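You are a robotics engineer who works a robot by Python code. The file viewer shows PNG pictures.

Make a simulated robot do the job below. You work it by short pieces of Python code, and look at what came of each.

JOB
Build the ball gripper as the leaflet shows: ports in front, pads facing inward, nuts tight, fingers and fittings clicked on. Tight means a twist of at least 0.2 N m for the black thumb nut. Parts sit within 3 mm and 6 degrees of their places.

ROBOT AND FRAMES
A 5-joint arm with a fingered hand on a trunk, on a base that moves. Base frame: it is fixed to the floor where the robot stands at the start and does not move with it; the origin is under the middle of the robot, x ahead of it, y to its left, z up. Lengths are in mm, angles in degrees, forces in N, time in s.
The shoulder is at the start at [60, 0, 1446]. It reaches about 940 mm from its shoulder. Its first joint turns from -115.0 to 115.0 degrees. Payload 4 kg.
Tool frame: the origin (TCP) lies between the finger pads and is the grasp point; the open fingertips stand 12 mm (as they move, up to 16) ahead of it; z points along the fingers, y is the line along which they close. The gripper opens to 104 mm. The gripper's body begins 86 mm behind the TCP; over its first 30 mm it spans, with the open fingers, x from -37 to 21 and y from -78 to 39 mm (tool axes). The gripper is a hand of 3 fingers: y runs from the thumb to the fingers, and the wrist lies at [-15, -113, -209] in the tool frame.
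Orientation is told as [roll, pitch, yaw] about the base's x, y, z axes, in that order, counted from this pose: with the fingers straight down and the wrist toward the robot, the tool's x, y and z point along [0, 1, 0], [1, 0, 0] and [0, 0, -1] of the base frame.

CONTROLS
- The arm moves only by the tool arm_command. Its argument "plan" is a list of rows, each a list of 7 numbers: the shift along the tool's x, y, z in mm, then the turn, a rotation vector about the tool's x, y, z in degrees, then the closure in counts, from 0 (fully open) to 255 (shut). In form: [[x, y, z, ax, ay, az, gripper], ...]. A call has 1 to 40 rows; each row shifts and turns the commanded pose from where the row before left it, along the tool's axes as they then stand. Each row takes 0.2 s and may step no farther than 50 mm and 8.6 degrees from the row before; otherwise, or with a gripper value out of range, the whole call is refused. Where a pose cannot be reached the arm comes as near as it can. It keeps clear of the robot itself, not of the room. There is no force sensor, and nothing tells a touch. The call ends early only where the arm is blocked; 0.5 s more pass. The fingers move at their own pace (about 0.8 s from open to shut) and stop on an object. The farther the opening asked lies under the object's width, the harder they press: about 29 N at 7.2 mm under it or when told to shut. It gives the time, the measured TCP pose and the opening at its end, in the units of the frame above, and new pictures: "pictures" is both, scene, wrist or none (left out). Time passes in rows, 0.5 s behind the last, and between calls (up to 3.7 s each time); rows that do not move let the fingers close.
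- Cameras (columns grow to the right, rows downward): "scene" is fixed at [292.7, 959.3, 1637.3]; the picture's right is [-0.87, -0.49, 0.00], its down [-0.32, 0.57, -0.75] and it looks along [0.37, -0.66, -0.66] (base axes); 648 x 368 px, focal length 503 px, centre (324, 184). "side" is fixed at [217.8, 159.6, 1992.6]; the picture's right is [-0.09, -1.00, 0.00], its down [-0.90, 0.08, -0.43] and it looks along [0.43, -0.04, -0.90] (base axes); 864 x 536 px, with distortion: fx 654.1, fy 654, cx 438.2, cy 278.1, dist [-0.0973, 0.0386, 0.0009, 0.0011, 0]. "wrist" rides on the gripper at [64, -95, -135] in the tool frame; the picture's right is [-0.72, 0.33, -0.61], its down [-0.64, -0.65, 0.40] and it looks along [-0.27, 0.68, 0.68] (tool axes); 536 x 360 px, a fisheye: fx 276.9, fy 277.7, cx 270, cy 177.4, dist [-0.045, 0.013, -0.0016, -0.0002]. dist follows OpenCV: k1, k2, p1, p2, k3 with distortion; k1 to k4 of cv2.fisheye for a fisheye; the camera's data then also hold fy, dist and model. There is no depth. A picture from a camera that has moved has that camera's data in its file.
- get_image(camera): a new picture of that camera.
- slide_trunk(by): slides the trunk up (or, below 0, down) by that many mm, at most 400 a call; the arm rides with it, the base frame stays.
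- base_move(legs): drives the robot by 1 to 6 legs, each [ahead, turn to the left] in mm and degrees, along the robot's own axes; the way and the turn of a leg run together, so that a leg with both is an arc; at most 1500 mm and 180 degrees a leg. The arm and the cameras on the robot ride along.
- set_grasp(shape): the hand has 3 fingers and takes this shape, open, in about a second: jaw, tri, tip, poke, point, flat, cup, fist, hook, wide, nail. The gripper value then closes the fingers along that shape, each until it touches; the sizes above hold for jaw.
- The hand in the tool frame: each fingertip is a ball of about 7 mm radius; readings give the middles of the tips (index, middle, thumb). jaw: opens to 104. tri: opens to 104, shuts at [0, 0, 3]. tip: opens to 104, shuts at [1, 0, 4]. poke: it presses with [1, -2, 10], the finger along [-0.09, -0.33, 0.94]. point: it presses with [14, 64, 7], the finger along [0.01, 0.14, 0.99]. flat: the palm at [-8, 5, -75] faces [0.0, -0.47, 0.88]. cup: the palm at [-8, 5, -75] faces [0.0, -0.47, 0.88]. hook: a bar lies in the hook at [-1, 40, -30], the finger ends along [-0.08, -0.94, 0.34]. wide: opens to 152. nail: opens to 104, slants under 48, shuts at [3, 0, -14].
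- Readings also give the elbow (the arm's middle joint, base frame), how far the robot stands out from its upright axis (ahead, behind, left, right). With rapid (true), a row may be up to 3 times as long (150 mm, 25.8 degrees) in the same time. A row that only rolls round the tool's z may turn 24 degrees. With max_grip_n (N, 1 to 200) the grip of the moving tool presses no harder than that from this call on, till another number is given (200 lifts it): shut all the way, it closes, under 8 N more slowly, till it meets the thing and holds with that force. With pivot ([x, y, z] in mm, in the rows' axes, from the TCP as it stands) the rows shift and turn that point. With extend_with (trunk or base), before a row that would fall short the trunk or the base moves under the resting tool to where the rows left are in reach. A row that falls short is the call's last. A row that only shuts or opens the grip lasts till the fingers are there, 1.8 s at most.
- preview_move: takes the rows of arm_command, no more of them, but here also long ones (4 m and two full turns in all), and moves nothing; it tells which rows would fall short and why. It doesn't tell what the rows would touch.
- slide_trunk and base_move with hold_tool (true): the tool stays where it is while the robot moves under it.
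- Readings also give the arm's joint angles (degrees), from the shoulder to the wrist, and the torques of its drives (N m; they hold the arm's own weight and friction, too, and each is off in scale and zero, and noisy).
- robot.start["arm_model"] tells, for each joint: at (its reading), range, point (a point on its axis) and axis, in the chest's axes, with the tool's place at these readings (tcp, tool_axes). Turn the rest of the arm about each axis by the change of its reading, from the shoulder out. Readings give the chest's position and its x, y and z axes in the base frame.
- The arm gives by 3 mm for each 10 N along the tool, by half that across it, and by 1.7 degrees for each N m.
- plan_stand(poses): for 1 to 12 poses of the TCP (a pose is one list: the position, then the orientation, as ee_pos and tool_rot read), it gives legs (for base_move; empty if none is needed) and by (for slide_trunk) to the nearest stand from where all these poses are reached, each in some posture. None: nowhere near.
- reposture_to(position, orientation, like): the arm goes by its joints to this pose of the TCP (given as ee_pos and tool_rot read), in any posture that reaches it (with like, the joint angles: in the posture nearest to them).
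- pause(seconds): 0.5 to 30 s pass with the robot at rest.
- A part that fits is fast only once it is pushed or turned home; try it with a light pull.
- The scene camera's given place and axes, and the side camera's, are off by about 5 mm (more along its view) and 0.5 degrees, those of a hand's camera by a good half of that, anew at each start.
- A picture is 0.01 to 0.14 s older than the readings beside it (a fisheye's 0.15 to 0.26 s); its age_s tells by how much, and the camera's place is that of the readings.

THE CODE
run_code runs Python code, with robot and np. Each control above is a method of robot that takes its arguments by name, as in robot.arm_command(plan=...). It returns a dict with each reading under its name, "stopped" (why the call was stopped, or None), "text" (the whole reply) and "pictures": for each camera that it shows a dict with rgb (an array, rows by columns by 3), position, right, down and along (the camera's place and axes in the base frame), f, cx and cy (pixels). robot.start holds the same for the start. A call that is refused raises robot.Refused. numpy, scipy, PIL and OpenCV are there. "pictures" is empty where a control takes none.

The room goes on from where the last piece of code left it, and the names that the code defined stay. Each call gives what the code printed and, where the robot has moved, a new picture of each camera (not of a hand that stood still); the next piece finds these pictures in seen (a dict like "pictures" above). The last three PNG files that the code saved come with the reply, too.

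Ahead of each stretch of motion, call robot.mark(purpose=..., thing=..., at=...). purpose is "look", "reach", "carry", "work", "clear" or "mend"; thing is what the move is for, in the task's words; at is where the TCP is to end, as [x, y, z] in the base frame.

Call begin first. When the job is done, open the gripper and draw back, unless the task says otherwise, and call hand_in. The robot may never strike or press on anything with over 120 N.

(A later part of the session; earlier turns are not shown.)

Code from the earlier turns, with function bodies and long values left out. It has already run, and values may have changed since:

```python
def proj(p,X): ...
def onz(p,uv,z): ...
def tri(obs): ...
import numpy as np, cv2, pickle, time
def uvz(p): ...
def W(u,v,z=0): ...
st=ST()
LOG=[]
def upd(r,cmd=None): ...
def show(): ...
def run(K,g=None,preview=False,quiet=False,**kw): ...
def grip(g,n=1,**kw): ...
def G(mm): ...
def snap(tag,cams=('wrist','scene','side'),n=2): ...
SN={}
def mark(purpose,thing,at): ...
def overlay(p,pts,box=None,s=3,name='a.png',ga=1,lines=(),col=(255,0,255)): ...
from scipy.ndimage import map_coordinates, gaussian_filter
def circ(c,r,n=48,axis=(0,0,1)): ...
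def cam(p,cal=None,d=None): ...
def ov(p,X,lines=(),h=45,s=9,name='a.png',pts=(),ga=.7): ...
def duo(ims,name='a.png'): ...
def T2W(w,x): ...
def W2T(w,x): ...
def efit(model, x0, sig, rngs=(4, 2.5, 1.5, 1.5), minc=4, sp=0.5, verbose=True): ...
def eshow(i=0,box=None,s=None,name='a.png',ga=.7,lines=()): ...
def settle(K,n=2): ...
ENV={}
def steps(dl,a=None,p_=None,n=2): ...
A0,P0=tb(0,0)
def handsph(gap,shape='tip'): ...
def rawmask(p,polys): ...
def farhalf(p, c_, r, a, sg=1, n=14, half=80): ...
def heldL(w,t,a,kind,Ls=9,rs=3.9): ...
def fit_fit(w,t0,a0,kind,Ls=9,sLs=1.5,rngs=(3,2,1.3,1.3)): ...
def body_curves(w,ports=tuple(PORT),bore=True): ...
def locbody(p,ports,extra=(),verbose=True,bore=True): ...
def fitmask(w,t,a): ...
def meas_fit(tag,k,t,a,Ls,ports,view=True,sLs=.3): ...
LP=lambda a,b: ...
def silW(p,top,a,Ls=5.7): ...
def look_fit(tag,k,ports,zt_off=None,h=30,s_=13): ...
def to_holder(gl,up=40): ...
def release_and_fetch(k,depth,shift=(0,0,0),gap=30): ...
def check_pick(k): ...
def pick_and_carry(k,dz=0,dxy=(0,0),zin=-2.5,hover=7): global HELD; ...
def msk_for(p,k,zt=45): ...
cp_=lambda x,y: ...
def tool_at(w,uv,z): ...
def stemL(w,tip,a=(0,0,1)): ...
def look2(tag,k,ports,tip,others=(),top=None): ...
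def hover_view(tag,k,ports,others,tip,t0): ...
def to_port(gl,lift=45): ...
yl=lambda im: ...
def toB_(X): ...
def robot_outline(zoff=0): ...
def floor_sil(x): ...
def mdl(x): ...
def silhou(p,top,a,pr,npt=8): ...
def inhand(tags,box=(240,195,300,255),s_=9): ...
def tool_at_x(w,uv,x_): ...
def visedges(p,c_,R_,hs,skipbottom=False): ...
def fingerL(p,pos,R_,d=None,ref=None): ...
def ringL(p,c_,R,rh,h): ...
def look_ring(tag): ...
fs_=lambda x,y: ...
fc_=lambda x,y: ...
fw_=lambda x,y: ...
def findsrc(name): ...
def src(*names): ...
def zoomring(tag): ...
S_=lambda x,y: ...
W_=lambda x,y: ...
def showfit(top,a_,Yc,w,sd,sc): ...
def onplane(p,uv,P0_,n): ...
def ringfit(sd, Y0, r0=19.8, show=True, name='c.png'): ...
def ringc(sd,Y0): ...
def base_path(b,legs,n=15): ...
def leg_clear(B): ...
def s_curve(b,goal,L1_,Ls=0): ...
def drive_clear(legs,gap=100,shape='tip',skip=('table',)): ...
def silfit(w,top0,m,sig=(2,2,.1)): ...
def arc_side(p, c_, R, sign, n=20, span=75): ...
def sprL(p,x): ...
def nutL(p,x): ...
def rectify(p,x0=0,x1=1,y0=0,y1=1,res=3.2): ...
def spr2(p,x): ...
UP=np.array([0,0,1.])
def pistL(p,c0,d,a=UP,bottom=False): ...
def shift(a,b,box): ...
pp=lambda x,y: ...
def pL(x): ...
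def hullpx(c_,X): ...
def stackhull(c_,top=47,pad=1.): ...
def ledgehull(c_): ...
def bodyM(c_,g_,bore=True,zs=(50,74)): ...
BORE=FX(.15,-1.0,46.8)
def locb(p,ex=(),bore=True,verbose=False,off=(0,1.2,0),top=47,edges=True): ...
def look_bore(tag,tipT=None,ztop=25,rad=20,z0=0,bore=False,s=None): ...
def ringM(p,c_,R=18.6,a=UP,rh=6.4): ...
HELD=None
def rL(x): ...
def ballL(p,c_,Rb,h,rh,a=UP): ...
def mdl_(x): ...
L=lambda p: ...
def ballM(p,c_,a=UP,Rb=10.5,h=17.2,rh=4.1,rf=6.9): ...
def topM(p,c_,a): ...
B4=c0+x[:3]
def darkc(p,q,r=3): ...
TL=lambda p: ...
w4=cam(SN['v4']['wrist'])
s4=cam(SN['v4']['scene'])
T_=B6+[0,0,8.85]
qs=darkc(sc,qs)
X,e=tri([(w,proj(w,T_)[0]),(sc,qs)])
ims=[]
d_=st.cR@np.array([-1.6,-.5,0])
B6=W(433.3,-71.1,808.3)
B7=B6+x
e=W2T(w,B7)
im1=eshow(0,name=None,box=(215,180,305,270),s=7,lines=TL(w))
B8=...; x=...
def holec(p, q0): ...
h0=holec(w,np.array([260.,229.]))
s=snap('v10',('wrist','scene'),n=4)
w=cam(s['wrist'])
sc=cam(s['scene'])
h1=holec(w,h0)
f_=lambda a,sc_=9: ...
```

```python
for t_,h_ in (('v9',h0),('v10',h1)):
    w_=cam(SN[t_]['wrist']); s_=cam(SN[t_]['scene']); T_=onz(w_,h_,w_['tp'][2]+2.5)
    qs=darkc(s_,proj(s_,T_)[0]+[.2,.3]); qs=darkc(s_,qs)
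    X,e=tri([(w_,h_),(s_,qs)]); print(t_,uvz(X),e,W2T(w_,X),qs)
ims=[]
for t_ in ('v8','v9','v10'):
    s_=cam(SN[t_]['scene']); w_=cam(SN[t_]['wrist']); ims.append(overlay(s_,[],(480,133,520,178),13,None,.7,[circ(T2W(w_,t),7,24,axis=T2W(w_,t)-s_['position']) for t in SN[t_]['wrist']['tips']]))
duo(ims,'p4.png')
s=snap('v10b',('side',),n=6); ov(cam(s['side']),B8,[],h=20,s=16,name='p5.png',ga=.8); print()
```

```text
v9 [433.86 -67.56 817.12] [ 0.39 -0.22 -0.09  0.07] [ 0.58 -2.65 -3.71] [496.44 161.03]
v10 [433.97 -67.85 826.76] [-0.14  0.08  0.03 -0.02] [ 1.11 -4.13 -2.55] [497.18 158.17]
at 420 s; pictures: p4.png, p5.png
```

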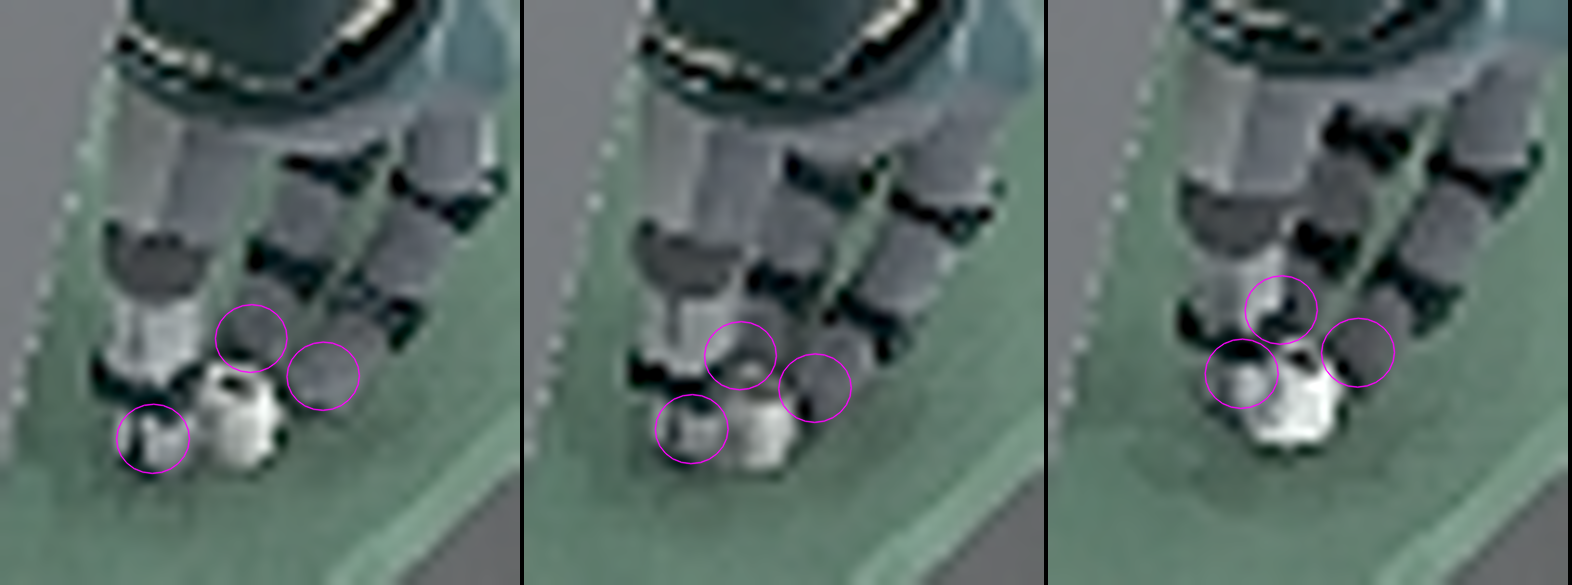

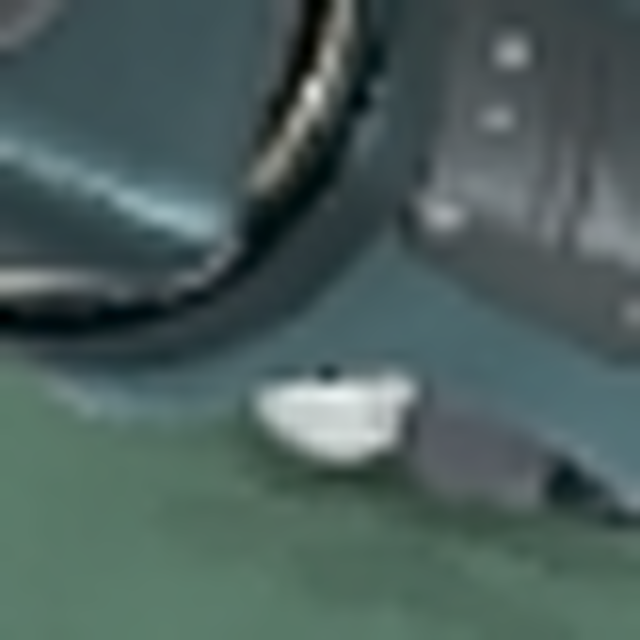

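```python
BPR=[(-8.3,7),(-4,10),(4,10),(8.3,6.9)]
def barrel(p,c_,a=UP):
    P=np.vstack([circ(c_+a*z,r_,36,axis=a) for z,r_ in BPR]); q=proj(p,P); idx=cv2.convexHull(q.astype(np.float32),returnPoints=False)[:,0]
    return [P[np.r_[idx,idx[0]]],circ(c_+a*8.3,4.1,20,axis=a)]
sdv=cam(SN['v10b']['side']); s10=cam(SN['v10']['scene']); w10=cam(SN['v10']['wrist'])
cols=[]
w7_=cam(SN['v7']['wrist']); c7=W(433.3,-71.1,808.3)
cols.append(np.vstack([overlay(w7_,[],(232,208,280,256),8,None,.6,barrel(w7_,c7)),overlay(cam(SN['v7']['scene']),[],(485,150,509,174),16,None,.7,barrel(cam(SN['v7']['scene']),c7)),overlay(cam(SN['v7']['side']),[],(606,447,630,471),16,None,.7,barrel(cam(SN['v7']['side']),c7))]))
for slip in (0,3,6):
    c_=onz(w10,h1,w10['tp'][2]+3.3-slip)-[0,0,8.3]; print(slip,W2T(w10,c_))
    cols.append(np.vstack([overlay(w10,[],(232,208,280,256),8,None,.6,barrel(w10,c_)),overlay(s10,[],(485,150,509,174),16,None,.7,barrel(s10,c_)),overlay(sdv,[],(606,447,630,471),16,None,.7,barrel(sdv,c_))]))
duo(cols,'p6.png')
```

```text
0 [ 1.38 -4.51  5.01]
3 [ 0.   -2.45  8.  ]
6 [-1.38 -0.38 11.  ]
at 420 s; pictures: p6.png
```

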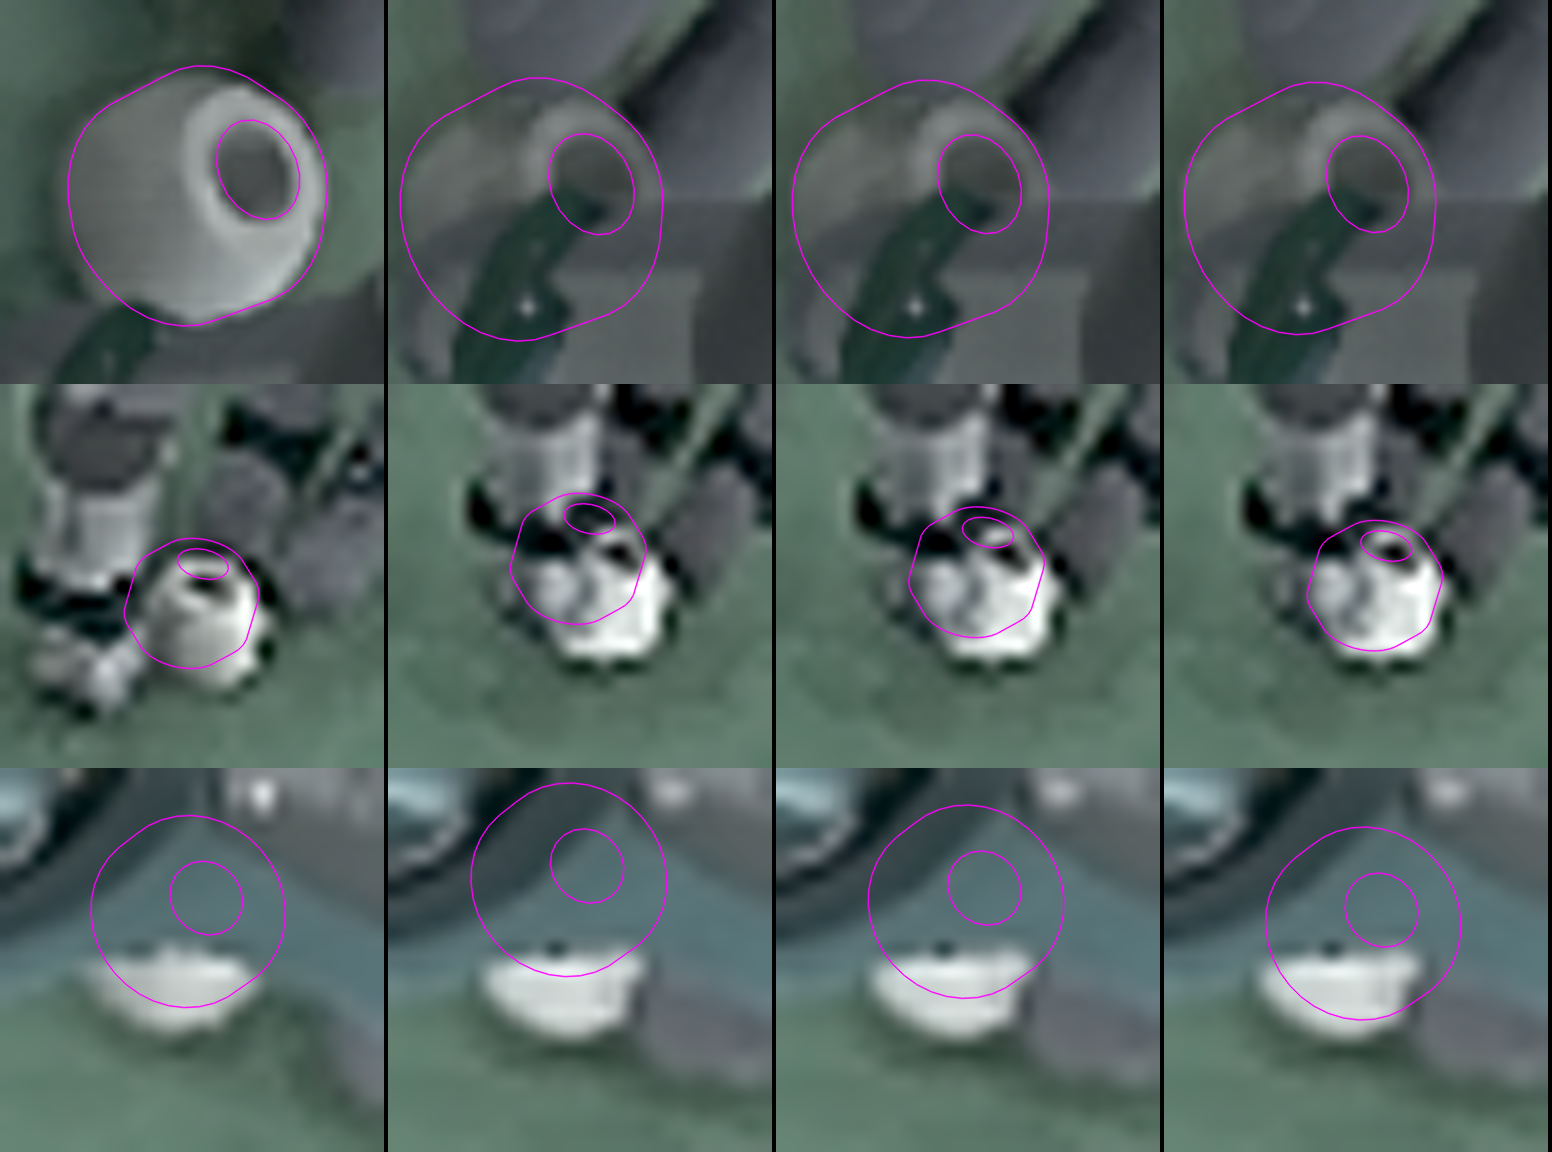

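```python
for i,l in enumerate(LOG):
    if l.get('shape')=='nail': print(i,l['clock'],'z cmd %.1f read %.1f'%(l['cp'][2],l['ee_pos'][2]),'tz %.2f'%l['cR'][2,2],'tq6',l['joint torques'][5],'gap',l['finger_gap'],l['fingertips'][0],l['fingertips'][2])
duo([f_(SN[t_]['wrist']['rgb'][180:290,215:315],5) for t_ in ('j3','j4','j5') if 'wrist' in SN[t_]],'n1.png')
```

```text
119 274.3 z cmd 970.7 read 970.7 tz -1.00 tq6 -0.61 gap 92.3 [0.5, 57.8, 1.5] [-0.2, -59.4, 2.1]
120 278.2 z cmd 970.7 read 969.7 tz -1.00 tq6 -0.65 gap 92.3 [0.5, 57.8, 1.5] [-0.2, -59.4, 2.1]
121 285.2 z cmd 900.0 read 900.3 tz -1.00 tq6 -0.66 gap 40.6 [0.8, 27.1, -13.7] [0.2, -27.8, -15.2]
122 291.2 z cmd 900.0 read 500.1 tz -1.00 tq6 -0.64 gap 40.6 [0.8, 27.1, -13.7] [0.2, -27.8, -15.2]
123 297.2 z cmd 500.1 read 99.3 tz -1.00 tq6 -0.55 gap 40.6 [0.8, 27.1, -13.7] [0.2, -27.8, -15.2]
124 299.9 z cmd 20.0 read 19.2 tz -1.00 tq6 -0.67 gap 26.2 [2.4, 20.3, -14.3] [2.9, -21.0, -14.8]
125 301.2 z cmd -4.8 read -7.4 tz -1.00 tq6 -0.72 gap 26.2 [2.4, 20.3, -14.3] [2.9, -21.0, -14.8]
126 301.8 z cmd -6.8 read -6.4 tz -1.00 tq6 -0.35 gap 26.6 [2.4, 20.3, -14.3] [2.9, -21.0, -14.8]
127 302.5 z cmd -6.8 read -6.2 tz -1.00 tq6 -0.1 gap 16.8 [3.6, 14.3, -14.6] [3.0, -15.8, -15.3]
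128 304.3 z cmd 23.2 read 21.2 tz -1.00 tq6 -0.55 gap 7.4 [3.9, 7.1, -12.1] [3.0, -15.8, -15.3]
129 307.0 z cmd 45.0 read 45.5 tz -1.00 tq6 -0.5 gap 7.4 [3.9, 7.1, -12.1] [3.0, -15.8, -15.3]
130 312.5 z cmd 45.0 read 445.4 tz -1.00 tq6 -0.68 gap 6.9 [3.6, 7.1, -13.8] [4.3, -15.6, -14.5]
131 317.9 z cmd 446.4 read 844.3 tz -1.00 tq6 -0.68 gap 7.3 [3.6, 7.1, -13.8] [2.4, -15.8, -15.0]
132 321.3 z cmd 844.1 read 843.7 tz -0.11 tq6 -0.94 gap 7.3 [3.6, 7.1, -13.8] [2.4, -15.8, -15.0]
133 322.6 z cmd 831.1 read 829.9 tz -0.11 tq6 -1.0 gap 7.3 [3.6, 7.1, -13.8] [2.4, -15.8, -15.0]
134 323.7 z cmd 823.6 read 824.0 tz -0.11 tq6 0.05 gap 6.9 [4.6, 7.2, -13.6] [3.9, -16.0, -15.5]
135 324.9 z cmd 827.6 read 826.5 tz -0.11 tq6 -1.0 gap 8.2 [4.3, 6.2, -14.1] [2.3, -17.0, -15.6]
136 326.1 z cmd 827.6 read 826.4 tz -0.11 tq6 -0.92 gap 8.4 [4.3, 6.2, -14.1] [2.3, -17.0, -15.6]
137 327.4 z cmd 832.1 read 833.2 tz -0.03 tq6 -0.93 gap 8.4 [4.3, 6.2, -14.1] [2.3, -17.0, -15.6]
138 328.6 z cmd 832.1 read 833.2 tz -0.03 tq6 -0.98 gap 22.1 [3.8, 18.5, -13.3] [2.5, -19.7, -15.0]
139 332.0 z cmd 975.0 read 974.6 tz -1.00 tq6 -0.59 gap 21.1 [3.8, 18.5, -13.3] [2.7, -18.3, -14.6]
at 420 s; pictures: n1.png
```

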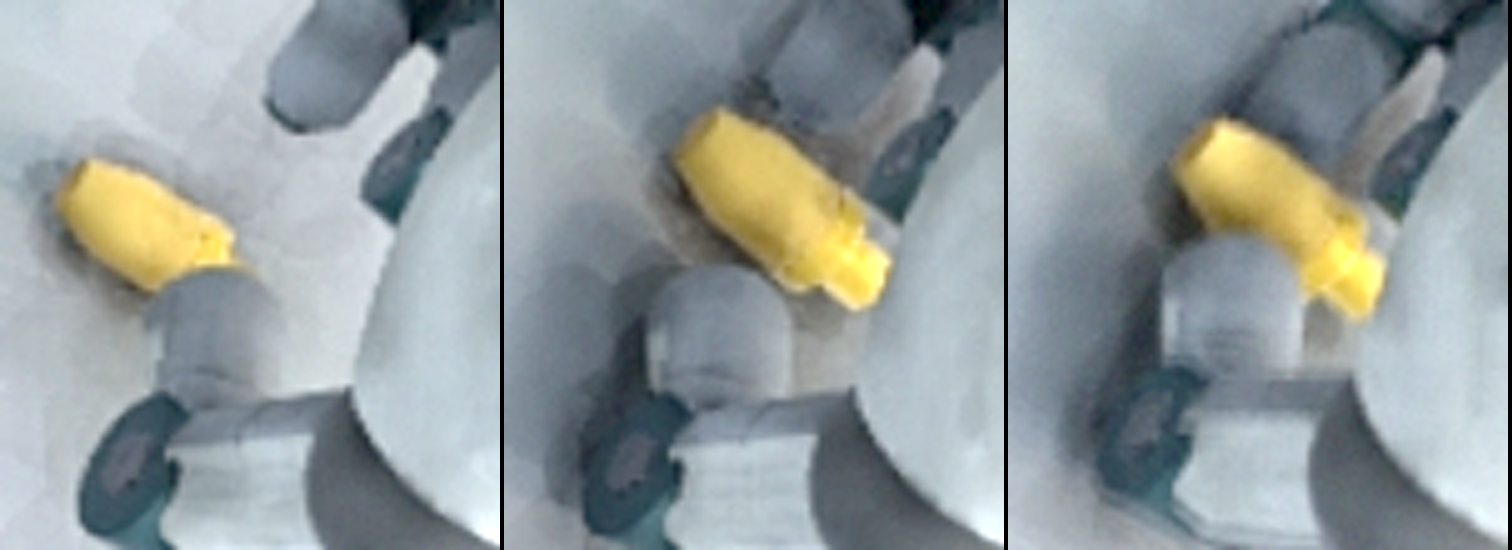

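```python
mark('mend','white ball',st.cp)
r=robot.pause(seconds=1.2); upd(r); show()
s=snap('v11',n=5); w=cam(s['wrist']); sc=cam(s['scene'])
h2=holec(w,h1); print(h1,h2)
duo([f_(SN[t_]['wrist']['rgb'][200:265,225:290],7) for t_ in ('v10','v11')]+[f_(SN[t_]['scene']['rgb'][140:175,484:514],13) for t_ in ('v10','v11')],'v11.png')
```

```text
t 421.1 stop=None p [ 399.4 -180.6  824.2] uvz [432.41 -71.83 824.2 ] err(uvz) [-1.07 -1.6   0.6 ] erot [ 0.1  -0.02 -0.06] gap 11.2
   al,ph,psi,off [  36.9    -0.04 -111.35    0.03] S [ 482.65  508.36 1442.  ] head -13.6 q [ 97.7  97.1  66.5 -20.5   0. ] tq [ -0.27 -18.81  -3.85  -0.62   0.04] tips [[9.0, 9.0, 2.3], [-8.3, 11.0, 4.1], [-0.1, -15.3, 3.0]]
[257.  230.5] [257.25 230.75]
at 421 s; pictures: scene, wrist, side, v11.png
```

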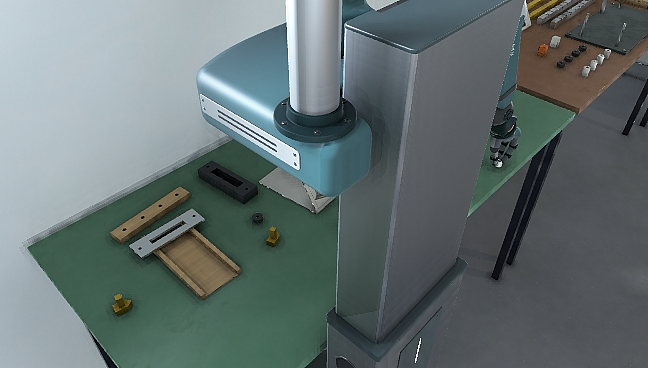

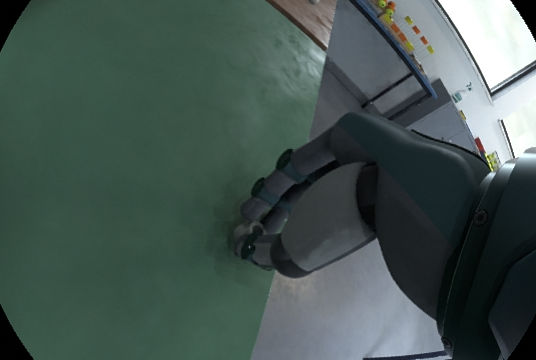

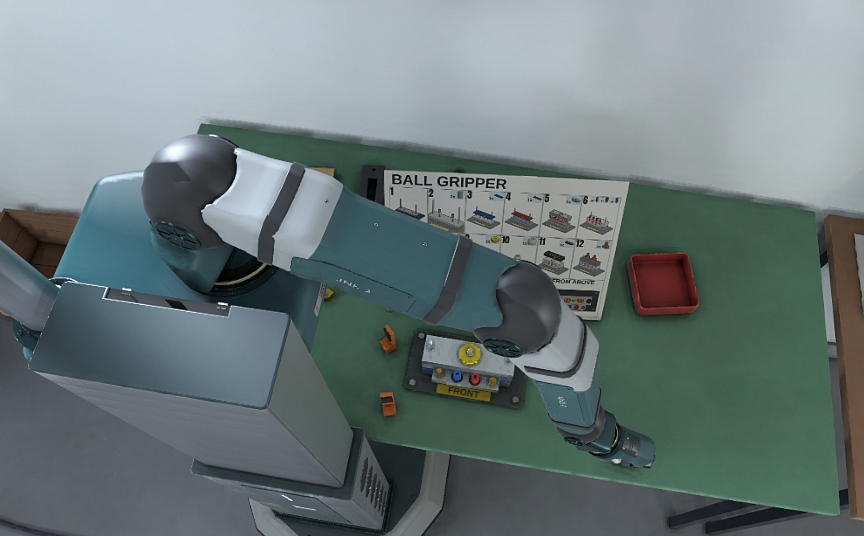

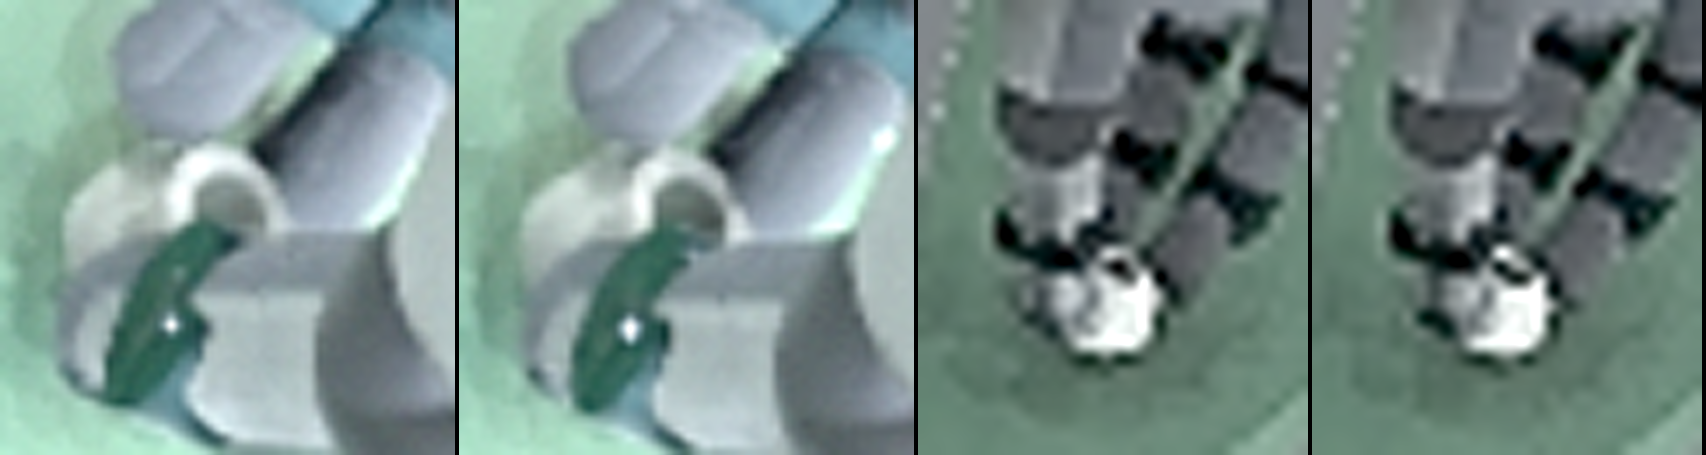

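```python
show()
src('path','settle','steps','run','grip','safe','short_rows','goal_for','look_bore','locb','holec','barrel','ballM','topM','mark','snap')
```

```text
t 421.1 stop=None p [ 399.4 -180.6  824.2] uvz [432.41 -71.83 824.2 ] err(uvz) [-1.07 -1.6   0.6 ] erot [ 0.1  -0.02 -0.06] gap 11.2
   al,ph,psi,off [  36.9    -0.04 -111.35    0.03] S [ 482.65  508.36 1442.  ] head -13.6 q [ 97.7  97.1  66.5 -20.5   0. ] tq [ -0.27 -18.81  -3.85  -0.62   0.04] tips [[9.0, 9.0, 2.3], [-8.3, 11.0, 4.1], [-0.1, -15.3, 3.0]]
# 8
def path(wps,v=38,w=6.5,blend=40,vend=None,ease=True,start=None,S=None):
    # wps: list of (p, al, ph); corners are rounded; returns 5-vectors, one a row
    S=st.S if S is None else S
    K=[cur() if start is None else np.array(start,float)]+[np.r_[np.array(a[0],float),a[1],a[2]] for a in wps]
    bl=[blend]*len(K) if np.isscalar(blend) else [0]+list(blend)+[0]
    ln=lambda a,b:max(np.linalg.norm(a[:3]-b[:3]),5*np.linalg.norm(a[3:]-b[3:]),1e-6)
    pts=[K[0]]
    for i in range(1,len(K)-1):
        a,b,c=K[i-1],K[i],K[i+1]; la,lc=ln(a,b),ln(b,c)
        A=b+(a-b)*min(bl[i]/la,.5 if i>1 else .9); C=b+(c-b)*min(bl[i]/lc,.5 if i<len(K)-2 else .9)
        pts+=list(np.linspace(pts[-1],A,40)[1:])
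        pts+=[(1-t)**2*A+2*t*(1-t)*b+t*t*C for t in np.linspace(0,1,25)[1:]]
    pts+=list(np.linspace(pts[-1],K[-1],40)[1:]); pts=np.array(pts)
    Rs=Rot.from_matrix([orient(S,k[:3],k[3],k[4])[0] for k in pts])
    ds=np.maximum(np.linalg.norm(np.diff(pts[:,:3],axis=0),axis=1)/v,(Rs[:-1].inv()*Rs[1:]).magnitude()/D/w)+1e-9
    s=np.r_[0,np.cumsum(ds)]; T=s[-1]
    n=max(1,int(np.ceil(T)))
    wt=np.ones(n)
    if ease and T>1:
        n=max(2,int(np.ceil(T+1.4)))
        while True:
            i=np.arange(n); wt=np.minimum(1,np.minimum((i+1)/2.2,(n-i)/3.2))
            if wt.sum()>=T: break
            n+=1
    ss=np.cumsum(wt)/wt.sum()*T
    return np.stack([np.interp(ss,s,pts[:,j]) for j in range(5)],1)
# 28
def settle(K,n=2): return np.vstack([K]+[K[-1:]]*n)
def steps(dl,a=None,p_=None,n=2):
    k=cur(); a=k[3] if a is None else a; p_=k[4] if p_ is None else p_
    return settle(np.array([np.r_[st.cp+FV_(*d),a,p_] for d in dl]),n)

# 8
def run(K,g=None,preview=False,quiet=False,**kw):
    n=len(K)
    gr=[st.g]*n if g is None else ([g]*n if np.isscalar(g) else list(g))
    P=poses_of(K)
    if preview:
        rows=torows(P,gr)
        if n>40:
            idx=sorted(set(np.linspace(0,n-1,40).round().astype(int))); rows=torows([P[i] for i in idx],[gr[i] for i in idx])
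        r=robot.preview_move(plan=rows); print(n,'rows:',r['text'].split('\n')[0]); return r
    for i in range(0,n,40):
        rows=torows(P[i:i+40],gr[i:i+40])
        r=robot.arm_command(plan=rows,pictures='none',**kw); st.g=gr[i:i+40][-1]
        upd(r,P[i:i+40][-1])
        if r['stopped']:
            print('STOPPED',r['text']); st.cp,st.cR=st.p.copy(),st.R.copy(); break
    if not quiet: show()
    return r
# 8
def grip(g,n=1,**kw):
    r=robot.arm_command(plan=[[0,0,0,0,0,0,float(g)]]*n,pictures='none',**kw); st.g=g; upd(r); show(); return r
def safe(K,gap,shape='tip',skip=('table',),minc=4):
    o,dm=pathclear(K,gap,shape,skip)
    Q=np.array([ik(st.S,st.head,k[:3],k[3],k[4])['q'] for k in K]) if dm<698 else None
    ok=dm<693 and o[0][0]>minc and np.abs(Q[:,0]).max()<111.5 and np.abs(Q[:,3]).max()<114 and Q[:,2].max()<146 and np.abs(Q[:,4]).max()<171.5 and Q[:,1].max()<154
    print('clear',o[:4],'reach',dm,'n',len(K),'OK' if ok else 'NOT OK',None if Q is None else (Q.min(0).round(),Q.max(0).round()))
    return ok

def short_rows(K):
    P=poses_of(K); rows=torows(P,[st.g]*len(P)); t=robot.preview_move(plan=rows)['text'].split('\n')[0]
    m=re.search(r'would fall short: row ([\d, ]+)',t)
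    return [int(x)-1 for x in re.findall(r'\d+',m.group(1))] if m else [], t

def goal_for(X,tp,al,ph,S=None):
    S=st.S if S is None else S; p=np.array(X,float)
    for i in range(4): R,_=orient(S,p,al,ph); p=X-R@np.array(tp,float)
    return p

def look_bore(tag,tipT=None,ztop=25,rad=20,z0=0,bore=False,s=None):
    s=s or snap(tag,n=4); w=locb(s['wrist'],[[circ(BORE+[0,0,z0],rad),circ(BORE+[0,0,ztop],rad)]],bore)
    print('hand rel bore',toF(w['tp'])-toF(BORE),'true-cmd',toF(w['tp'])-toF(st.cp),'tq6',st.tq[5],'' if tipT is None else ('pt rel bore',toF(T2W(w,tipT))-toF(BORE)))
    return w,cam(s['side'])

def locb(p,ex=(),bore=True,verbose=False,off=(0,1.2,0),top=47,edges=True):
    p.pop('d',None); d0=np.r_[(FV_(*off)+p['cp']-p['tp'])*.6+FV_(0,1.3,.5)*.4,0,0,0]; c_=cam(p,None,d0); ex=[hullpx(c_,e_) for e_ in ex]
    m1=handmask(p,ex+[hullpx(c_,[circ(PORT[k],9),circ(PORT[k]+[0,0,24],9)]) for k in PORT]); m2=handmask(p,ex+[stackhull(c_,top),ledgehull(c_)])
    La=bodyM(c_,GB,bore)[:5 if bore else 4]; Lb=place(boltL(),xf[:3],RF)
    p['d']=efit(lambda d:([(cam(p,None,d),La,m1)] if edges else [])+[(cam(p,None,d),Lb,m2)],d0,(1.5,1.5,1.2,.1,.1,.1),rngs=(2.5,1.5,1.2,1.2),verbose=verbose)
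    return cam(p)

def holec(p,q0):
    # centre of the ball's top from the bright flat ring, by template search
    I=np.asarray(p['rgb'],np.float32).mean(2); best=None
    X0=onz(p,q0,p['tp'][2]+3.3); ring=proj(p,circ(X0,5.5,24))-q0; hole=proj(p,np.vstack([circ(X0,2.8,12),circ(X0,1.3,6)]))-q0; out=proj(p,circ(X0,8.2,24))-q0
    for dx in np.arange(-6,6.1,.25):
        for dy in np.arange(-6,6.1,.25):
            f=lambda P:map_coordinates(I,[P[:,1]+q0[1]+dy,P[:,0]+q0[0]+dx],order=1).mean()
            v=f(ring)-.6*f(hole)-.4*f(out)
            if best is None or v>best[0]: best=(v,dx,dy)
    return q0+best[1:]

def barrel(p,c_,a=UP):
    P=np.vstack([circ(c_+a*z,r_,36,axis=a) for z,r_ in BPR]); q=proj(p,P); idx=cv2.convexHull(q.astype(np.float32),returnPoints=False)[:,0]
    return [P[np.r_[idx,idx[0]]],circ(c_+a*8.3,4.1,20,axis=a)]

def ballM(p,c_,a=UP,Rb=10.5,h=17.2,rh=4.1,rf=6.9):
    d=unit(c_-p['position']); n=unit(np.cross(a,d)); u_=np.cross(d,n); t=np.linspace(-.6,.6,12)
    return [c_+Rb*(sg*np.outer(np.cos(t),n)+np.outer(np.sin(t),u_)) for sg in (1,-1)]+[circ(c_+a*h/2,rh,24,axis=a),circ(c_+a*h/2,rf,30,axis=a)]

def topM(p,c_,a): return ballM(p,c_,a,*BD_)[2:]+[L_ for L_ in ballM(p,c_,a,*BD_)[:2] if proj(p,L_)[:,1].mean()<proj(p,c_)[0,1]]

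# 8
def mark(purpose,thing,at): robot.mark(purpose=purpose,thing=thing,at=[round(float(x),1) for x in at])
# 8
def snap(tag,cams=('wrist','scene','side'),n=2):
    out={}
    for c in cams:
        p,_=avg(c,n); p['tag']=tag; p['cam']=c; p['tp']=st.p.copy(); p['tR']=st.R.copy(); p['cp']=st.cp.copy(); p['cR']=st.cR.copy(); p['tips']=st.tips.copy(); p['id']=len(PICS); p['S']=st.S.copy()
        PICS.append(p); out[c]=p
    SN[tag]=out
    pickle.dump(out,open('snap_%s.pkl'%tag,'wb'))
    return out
at 421 s; pictures: none, as the robot has not moved
```

```python
s=snap('c1',n=3)
src('duo','rectify','ov','overlay','cam','PO','pol','pathclear','clear','evalg','T2W','efit','eshow')
from PIL import Image
w=s['wrist']
Image.fromarray(np.asarray(w['rgb']).astype(np.uint8)).resize((1072,720),Image.LANCZOS).save('c1_w.png')
Image.fromarray(np.asarray(s['side']['rgb']).astype(np.uint8)).resize((1296,804),Image.LANCZOS).save('c1_s.png')
Image.fromarray(np.asarray(s['scene']['rgb']).astype(np.uint8)).resize((1296,736),Image.LANCZOS).save('c1_c.png')
```

```text
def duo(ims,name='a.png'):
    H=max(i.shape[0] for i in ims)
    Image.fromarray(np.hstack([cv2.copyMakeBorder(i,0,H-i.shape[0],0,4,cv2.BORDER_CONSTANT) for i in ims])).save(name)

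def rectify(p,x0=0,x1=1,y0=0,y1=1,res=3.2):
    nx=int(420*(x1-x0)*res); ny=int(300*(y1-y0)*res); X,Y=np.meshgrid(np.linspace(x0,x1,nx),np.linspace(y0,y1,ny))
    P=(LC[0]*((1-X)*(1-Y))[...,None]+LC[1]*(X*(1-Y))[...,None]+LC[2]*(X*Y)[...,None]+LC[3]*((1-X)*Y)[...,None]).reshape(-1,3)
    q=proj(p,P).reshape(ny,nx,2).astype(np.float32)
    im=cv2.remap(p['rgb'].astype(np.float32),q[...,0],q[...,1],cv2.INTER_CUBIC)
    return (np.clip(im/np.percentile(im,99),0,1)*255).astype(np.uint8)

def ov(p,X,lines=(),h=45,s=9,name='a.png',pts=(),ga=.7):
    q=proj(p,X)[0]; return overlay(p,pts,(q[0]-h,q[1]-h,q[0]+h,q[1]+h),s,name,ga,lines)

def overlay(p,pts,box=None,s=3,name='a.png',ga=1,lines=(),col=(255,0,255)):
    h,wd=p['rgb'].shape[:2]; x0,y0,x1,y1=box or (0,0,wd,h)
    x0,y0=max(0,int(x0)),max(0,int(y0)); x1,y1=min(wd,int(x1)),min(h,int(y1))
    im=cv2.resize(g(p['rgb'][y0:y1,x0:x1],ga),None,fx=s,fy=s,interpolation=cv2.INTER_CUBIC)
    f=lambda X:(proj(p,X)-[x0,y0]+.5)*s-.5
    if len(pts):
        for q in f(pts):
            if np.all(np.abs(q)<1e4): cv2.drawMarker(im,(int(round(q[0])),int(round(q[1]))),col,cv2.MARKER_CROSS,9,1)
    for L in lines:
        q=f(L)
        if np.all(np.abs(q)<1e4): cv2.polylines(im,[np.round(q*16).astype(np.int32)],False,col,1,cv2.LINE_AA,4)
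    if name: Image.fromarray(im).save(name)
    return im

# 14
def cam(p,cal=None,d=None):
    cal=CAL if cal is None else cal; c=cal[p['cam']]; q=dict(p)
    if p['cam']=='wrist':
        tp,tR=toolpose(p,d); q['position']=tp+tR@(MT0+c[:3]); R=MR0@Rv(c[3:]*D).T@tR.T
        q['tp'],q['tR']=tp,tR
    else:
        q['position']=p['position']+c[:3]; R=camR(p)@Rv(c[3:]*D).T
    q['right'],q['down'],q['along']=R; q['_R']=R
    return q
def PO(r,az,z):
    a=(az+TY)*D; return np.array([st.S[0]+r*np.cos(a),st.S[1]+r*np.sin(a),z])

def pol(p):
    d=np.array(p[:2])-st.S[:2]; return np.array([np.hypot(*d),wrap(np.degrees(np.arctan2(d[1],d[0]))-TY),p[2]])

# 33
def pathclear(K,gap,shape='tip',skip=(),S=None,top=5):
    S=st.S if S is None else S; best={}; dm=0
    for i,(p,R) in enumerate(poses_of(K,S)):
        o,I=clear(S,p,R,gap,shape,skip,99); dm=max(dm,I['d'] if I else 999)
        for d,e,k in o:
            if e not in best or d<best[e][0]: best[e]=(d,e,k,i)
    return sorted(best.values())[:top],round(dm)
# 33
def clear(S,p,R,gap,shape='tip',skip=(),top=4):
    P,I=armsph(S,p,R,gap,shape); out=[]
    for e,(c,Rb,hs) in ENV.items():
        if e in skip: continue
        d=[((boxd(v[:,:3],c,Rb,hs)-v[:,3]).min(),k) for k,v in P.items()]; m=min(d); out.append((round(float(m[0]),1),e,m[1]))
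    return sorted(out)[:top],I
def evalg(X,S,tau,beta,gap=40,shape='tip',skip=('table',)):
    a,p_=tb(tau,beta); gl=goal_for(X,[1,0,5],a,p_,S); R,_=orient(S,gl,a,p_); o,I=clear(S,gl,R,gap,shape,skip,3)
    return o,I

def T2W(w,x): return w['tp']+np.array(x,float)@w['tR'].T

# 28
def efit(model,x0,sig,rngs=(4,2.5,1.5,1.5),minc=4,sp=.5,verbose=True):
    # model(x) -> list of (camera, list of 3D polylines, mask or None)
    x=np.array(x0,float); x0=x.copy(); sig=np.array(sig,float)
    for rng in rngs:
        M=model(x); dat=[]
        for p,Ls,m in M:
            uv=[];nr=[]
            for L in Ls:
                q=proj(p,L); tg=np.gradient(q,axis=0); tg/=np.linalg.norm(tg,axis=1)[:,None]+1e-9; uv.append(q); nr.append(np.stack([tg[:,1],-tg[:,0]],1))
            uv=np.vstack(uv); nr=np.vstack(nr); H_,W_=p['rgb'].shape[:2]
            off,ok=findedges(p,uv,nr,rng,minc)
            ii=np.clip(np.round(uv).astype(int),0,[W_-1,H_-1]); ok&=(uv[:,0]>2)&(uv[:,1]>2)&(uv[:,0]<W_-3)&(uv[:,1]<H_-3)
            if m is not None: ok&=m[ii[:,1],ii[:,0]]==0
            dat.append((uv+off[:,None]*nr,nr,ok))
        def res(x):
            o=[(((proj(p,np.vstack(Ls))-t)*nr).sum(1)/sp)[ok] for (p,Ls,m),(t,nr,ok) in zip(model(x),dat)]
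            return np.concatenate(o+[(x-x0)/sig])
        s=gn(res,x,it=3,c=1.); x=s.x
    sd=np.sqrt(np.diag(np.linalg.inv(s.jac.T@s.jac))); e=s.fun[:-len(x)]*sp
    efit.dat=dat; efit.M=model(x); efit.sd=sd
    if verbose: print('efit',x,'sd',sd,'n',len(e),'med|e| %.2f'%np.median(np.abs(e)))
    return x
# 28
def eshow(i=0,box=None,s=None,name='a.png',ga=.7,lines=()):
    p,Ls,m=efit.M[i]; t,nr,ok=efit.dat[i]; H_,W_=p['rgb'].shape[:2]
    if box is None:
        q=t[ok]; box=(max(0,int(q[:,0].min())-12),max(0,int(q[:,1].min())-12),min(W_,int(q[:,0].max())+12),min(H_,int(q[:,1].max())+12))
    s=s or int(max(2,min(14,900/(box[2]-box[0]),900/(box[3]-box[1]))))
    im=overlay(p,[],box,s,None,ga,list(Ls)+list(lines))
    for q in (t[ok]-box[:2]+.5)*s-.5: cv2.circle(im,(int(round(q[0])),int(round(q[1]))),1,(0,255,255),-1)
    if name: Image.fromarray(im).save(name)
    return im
at 421 s; pictures: c1_w.png, c1_s.png, c1_c.png
```

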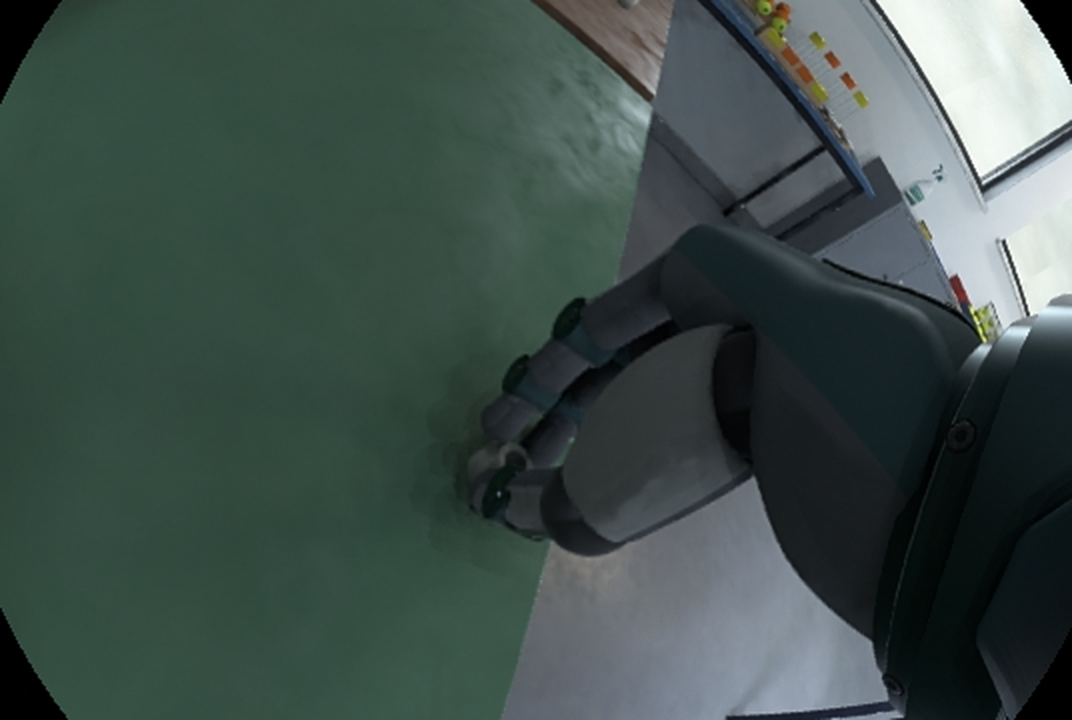

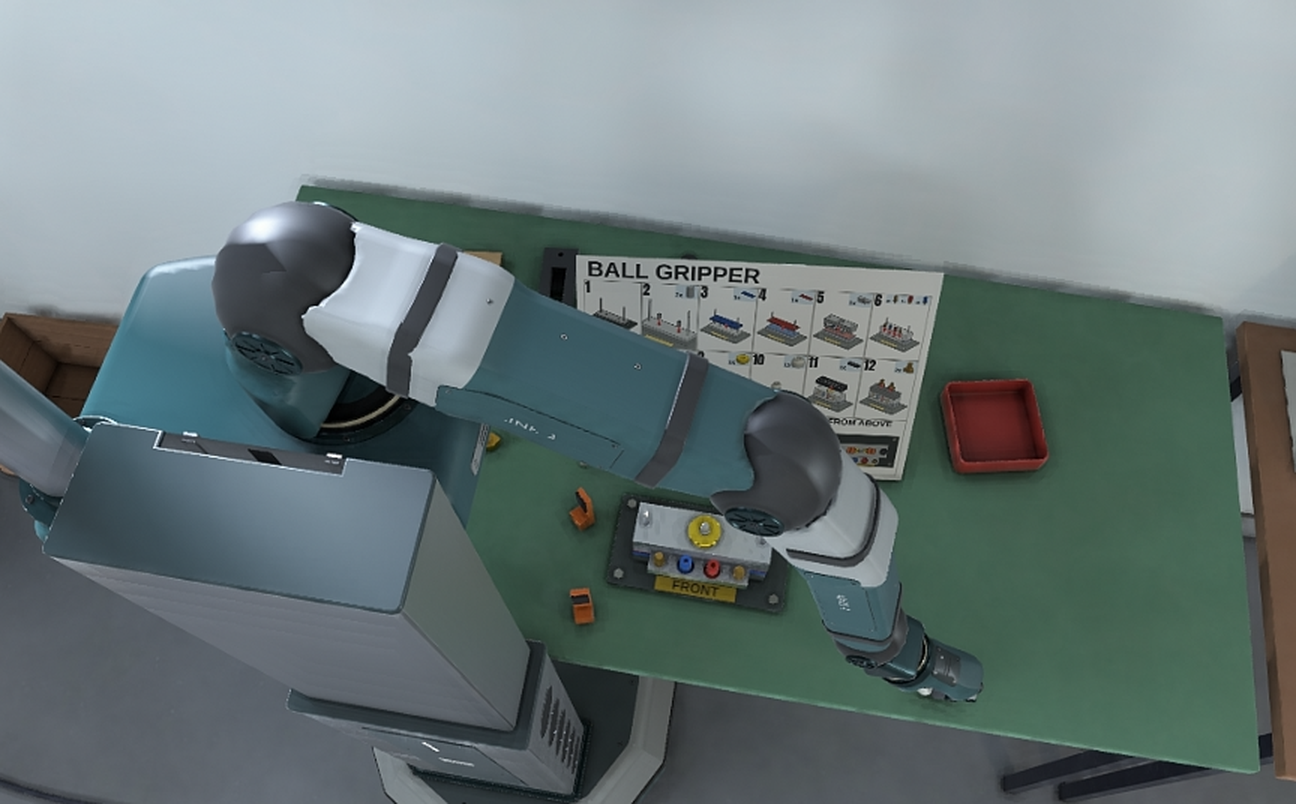

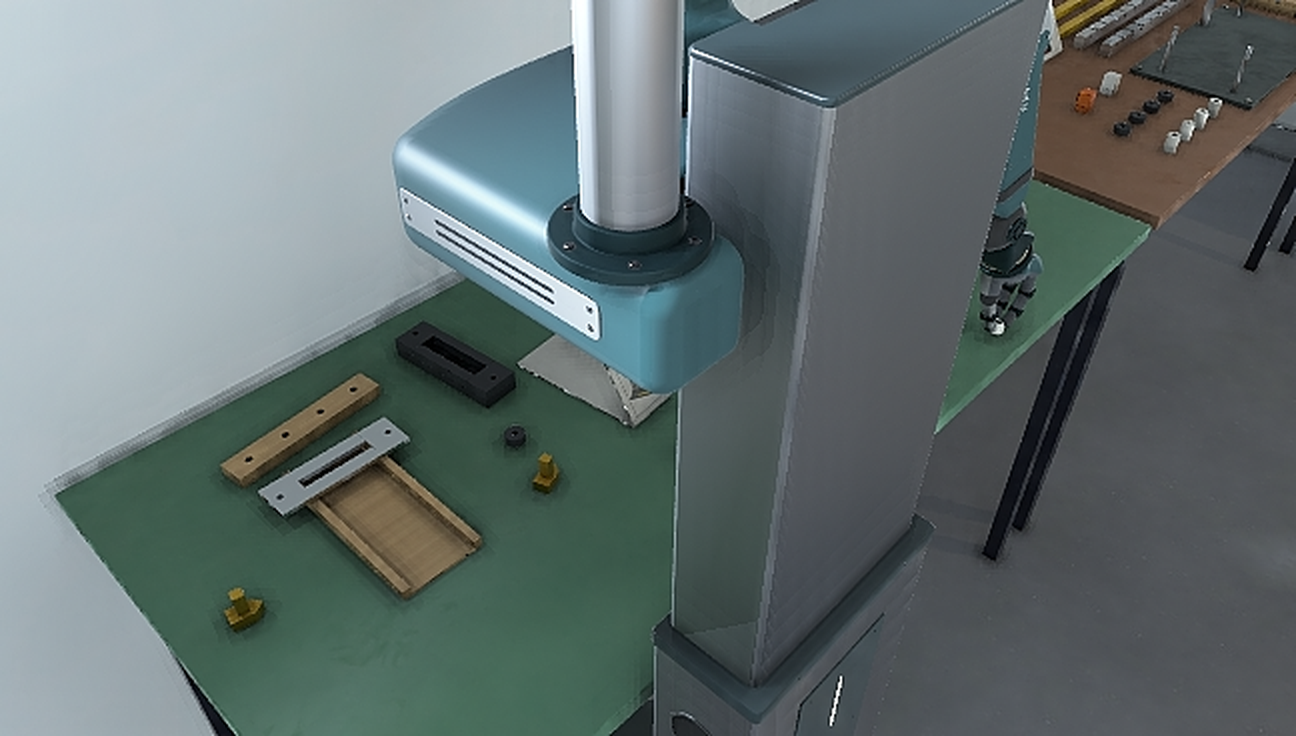

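```python
w=cam(s['wrist']); sc=cam(s['scene']); sd=cam(s['side'])
cT=np.array([-0.6,-1.6,9.2]); c=T2W(w,cT)
print(uvz(c), st.tips)
duo([ov(w,c,barrel(w,c),h=30,s=9,name=None),ov(sc,c,barrel(sc,c),h=18,s=15,name=None),ov(sd,c,barrel(sd,c),h=18,s=15,name=None)],'c1_d.png')
duo([ov(w,c,h=30,s=9,name=None),ov(sc,c,h=18,s=15,name=None),ov(sd,c,h=18,s=15,name=None)],'c1_e.png')
print(holec(w,h2),h2)
src('armsph'); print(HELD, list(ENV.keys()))
```

```text
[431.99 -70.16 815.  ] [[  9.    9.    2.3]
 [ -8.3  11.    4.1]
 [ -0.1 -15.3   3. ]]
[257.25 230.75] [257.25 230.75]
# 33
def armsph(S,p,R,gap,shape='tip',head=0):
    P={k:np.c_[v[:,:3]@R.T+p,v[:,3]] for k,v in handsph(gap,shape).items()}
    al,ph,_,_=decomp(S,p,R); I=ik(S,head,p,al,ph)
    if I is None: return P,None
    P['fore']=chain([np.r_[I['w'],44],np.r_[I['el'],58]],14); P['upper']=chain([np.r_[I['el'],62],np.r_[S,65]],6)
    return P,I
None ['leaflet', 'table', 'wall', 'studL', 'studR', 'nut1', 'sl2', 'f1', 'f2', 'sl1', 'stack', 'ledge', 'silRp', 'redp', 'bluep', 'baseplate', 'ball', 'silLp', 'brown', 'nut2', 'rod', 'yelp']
at 421 s; pictures: c1_d.png, c1_e.png
```

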